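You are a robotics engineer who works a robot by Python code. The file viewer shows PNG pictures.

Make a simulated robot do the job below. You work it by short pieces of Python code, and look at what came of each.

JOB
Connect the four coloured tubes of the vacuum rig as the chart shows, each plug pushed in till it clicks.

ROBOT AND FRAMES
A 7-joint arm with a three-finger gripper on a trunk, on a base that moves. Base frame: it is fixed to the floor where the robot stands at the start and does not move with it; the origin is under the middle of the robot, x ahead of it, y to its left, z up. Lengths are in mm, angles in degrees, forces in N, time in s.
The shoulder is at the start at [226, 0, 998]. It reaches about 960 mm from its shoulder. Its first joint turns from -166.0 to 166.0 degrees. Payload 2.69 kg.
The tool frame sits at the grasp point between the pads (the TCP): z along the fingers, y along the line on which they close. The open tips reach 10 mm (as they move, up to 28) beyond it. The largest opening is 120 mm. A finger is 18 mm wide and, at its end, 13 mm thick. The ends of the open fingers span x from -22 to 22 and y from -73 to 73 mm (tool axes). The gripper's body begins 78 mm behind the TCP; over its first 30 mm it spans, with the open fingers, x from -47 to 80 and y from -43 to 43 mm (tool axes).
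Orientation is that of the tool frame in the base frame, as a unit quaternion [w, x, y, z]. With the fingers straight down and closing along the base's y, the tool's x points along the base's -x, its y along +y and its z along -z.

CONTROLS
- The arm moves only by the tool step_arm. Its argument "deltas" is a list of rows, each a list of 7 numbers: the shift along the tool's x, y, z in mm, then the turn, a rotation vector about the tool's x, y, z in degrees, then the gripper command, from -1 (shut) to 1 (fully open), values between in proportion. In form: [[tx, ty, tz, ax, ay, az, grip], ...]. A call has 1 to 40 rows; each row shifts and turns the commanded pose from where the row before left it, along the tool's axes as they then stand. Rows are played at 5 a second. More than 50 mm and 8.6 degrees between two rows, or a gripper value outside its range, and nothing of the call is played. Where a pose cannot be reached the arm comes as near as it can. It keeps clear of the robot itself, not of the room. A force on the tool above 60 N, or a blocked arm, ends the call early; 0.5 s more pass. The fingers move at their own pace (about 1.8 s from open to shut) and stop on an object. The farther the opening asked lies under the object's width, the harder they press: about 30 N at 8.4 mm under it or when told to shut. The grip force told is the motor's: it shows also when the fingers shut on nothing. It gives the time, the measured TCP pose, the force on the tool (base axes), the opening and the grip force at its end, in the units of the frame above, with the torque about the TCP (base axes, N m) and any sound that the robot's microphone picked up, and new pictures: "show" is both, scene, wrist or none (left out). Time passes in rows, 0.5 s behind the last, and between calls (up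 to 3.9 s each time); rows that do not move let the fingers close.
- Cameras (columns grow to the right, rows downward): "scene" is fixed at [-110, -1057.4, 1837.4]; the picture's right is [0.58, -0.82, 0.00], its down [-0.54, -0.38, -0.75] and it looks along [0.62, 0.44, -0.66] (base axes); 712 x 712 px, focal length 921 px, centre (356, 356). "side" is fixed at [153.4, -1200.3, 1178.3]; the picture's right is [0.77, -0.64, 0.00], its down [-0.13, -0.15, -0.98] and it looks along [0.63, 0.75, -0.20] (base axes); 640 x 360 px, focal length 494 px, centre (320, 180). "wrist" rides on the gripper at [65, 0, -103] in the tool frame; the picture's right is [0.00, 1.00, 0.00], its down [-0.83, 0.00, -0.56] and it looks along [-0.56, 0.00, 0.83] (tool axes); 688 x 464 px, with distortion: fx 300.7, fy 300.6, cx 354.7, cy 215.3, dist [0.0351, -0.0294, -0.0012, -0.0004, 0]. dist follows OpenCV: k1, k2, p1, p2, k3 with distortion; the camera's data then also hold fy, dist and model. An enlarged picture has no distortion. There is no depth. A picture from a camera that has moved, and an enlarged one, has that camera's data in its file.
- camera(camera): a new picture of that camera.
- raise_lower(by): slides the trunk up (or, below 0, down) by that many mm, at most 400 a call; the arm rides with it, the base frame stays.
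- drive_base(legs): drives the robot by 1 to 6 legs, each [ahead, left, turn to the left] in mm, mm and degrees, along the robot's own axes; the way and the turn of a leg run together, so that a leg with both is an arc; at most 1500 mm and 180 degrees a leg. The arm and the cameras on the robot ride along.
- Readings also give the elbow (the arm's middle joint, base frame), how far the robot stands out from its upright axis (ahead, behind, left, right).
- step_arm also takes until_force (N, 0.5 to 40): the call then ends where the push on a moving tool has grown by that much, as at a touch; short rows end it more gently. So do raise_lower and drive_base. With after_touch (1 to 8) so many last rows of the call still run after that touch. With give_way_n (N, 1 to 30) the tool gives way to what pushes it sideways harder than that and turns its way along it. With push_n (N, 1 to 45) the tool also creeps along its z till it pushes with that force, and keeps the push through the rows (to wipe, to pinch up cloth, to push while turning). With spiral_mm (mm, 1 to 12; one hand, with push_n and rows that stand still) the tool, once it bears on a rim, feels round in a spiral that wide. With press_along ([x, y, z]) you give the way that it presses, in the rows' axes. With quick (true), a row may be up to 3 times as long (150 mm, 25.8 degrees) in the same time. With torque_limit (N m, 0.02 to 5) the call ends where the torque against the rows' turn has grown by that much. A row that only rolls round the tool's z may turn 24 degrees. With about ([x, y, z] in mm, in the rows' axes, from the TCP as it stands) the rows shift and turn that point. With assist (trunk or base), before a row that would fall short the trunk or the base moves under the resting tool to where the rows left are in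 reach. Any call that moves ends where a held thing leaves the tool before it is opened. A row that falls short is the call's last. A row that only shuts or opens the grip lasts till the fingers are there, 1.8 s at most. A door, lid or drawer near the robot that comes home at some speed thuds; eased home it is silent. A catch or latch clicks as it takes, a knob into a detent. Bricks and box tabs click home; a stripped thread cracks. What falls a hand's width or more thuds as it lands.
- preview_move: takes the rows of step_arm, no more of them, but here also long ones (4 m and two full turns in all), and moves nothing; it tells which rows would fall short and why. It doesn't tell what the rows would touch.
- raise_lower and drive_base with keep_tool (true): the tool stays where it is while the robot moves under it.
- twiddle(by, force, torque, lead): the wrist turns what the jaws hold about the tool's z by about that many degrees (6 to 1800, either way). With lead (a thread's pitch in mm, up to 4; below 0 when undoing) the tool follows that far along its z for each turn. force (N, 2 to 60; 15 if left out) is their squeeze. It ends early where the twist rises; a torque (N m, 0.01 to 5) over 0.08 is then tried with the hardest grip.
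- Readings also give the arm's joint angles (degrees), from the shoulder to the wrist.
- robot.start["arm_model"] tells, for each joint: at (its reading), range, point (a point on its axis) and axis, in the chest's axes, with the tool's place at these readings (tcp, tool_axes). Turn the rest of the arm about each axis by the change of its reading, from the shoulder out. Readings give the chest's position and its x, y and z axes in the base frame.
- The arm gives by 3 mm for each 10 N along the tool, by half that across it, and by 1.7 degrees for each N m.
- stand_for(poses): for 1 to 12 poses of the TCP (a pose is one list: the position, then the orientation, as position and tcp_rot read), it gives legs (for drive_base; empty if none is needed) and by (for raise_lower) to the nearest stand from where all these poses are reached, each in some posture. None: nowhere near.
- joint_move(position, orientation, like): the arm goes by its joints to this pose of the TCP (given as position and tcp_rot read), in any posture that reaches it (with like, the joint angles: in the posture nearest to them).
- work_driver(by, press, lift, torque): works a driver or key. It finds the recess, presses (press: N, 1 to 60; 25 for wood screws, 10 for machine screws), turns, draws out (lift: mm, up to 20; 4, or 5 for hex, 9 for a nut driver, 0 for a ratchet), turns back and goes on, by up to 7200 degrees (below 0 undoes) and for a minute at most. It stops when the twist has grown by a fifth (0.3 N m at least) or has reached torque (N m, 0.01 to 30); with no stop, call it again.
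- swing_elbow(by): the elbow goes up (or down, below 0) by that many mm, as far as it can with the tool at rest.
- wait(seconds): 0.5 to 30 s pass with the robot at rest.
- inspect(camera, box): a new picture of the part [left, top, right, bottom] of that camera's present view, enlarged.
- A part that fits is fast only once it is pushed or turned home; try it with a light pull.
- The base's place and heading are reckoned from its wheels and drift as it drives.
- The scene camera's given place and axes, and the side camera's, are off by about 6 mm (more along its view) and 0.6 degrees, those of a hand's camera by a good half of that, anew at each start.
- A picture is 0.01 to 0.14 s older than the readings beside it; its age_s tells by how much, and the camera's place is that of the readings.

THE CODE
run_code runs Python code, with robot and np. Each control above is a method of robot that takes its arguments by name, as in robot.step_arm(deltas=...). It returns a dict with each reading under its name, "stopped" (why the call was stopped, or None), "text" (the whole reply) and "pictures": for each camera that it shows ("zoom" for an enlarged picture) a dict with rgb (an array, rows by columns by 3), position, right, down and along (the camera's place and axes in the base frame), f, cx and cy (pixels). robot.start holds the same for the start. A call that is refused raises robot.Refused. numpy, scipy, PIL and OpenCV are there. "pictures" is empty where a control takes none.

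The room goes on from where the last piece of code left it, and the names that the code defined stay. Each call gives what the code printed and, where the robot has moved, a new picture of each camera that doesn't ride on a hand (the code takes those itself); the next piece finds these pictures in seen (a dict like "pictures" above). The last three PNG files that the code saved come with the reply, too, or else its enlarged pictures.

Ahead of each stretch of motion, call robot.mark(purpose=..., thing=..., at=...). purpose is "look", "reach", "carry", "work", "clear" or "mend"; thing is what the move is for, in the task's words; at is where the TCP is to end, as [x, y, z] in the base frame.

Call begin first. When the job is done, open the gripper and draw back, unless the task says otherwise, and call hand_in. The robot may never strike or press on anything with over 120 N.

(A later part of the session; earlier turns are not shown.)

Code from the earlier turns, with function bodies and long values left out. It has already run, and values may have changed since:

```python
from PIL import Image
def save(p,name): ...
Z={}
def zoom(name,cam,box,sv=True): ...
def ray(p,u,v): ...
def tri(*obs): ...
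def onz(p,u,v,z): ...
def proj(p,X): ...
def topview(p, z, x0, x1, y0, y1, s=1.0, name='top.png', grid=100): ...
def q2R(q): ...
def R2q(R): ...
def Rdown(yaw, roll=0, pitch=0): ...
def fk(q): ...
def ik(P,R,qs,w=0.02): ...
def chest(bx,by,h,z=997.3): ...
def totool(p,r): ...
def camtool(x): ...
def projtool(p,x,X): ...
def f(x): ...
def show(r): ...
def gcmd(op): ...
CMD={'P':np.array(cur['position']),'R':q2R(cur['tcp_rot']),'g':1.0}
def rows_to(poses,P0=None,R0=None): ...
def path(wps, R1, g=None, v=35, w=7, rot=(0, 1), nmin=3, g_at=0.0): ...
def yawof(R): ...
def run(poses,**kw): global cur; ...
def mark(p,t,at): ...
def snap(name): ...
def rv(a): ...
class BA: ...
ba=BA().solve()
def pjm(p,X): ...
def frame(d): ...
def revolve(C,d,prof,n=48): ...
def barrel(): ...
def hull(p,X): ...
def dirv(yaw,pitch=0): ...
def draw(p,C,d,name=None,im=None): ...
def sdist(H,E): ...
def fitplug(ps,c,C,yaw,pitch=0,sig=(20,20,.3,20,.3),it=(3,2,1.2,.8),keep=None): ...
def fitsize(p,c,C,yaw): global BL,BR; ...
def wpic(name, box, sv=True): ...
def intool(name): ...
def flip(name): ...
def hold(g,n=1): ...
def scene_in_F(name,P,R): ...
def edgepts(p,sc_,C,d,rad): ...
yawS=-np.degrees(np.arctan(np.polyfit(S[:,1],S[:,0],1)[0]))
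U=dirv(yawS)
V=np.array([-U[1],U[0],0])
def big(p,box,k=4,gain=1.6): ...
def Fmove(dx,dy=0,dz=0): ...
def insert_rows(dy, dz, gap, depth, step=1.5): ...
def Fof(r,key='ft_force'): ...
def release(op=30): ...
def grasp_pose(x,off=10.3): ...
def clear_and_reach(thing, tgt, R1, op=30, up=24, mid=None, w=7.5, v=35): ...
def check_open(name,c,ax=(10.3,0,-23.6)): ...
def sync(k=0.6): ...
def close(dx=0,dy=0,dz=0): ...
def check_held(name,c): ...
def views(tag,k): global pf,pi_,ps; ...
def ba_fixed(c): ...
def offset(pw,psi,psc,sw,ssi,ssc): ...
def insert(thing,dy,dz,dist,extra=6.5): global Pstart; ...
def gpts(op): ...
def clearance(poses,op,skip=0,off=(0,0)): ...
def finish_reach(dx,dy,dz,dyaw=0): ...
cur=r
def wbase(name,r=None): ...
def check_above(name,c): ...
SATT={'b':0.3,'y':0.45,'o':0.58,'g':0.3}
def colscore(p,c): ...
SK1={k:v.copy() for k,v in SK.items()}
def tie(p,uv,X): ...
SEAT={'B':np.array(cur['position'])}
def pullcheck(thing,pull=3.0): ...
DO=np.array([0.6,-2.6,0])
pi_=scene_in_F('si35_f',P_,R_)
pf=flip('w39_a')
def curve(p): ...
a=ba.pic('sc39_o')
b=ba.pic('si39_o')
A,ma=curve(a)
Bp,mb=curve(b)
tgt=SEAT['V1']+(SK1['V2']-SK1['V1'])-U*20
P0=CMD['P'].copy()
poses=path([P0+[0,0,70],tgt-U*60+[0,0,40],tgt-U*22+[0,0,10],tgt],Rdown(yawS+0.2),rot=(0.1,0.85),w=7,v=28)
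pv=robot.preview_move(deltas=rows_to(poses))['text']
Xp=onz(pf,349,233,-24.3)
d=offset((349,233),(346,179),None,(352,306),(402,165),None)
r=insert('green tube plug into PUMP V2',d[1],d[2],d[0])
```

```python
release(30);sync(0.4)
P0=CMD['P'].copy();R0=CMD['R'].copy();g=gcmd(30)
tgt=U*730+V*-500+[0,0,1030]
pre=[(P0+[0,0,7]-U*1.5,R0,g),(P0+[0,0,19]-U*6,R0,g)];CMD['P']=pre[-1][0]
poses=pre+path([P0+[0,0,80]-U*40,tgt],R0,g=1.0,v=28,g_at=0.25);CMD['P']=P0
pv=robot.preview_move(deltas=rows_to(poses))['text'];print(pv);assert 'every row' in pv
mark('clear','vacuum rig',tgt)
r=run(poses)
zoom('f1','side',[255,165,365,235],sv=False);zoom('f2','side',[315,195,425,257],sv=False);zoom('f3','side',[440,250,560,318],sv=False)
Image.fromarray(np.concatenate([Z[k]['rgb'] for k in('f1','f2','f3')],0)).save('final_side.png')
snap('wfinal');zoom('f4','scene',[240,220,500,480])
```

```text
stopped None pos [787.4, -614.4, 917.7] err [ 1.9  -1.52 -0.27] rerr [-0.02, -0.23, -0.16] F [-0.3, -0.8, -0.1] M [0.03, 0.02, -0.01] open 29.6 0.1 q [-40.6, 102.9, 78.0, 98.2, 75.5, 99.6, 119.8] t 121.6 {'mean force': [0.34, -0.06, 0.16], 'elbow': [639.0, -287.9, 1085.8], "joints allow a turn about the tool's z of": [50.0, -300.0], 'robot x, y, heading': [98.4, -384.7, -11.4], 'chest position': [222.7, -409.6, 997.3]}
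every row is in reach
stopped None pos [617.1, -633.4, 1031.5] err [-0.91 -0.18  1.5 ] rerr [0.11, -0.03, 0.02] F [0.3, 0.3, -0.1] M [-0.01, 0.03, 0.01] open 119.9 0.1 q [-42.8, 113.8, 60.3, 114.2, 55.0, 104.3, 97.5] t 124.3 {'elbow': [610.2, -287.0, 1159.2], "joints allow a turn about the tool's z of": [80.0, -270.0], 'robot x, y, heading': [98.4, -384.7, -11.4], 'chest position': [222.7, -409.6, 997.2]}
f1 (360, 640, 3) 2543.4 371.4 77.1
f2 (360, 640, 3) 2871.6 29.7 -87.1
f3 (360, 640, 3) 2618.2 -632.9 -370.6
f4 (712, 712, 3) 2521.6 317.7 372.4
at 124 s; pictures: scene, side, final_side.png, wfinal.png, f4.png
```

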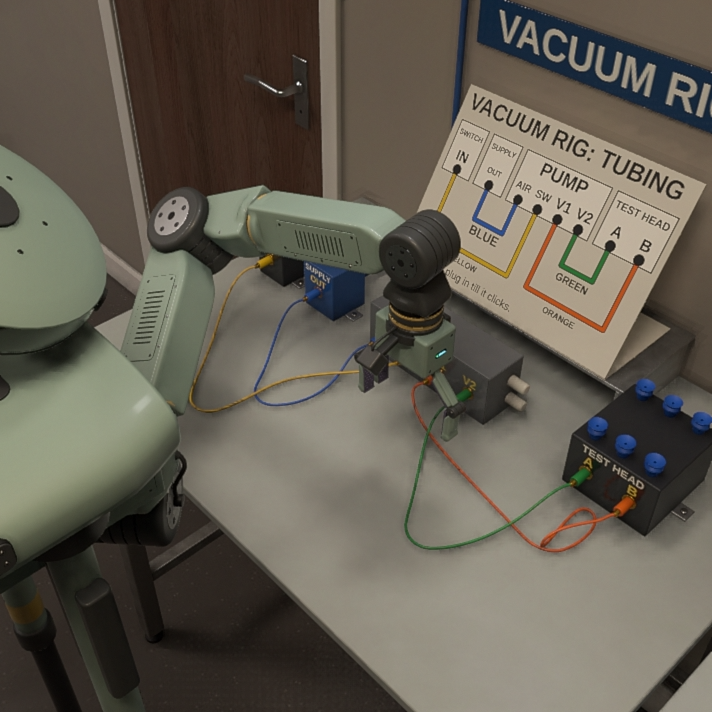

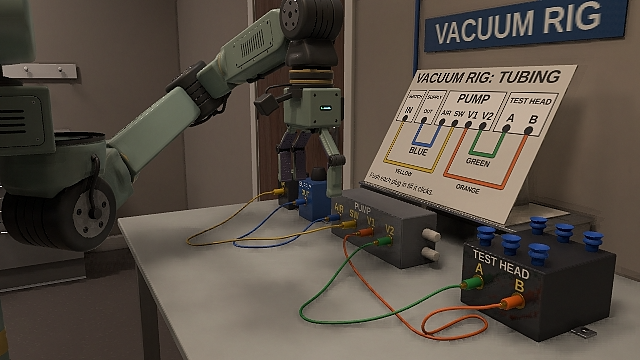

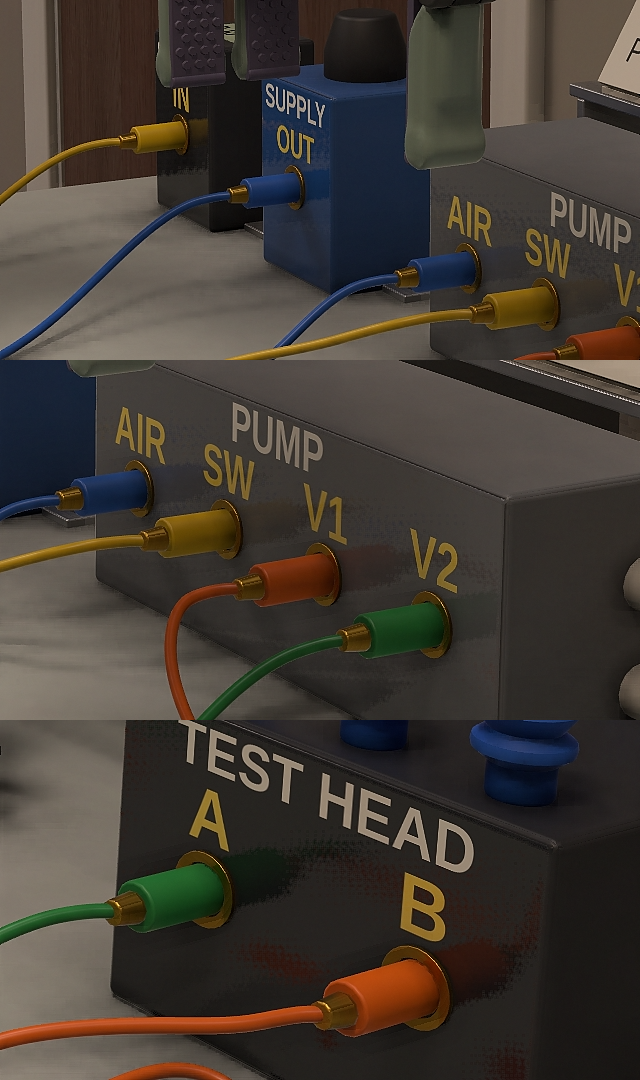

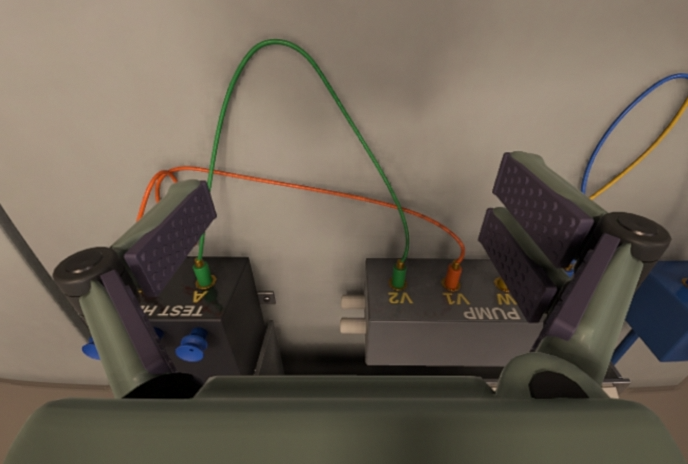

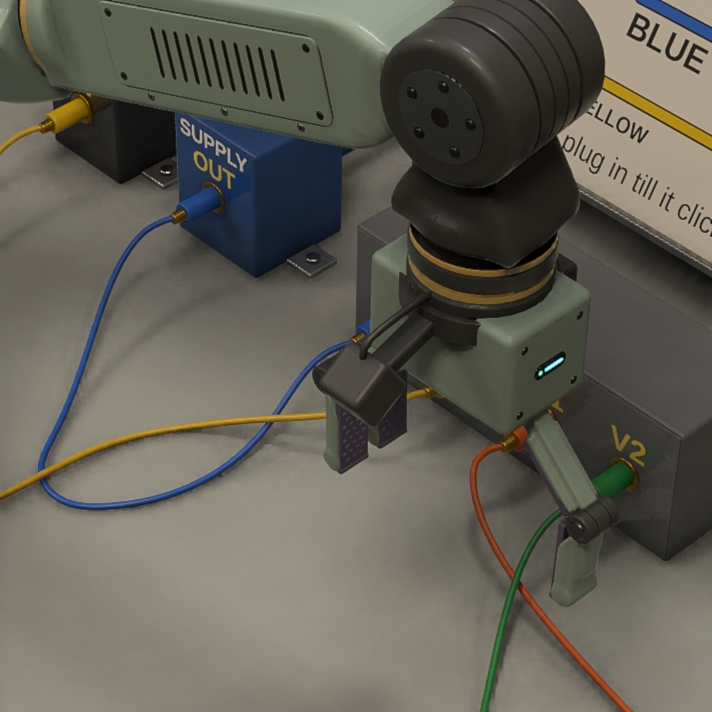

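Request:
hand_in()

```text
Handed in.
```

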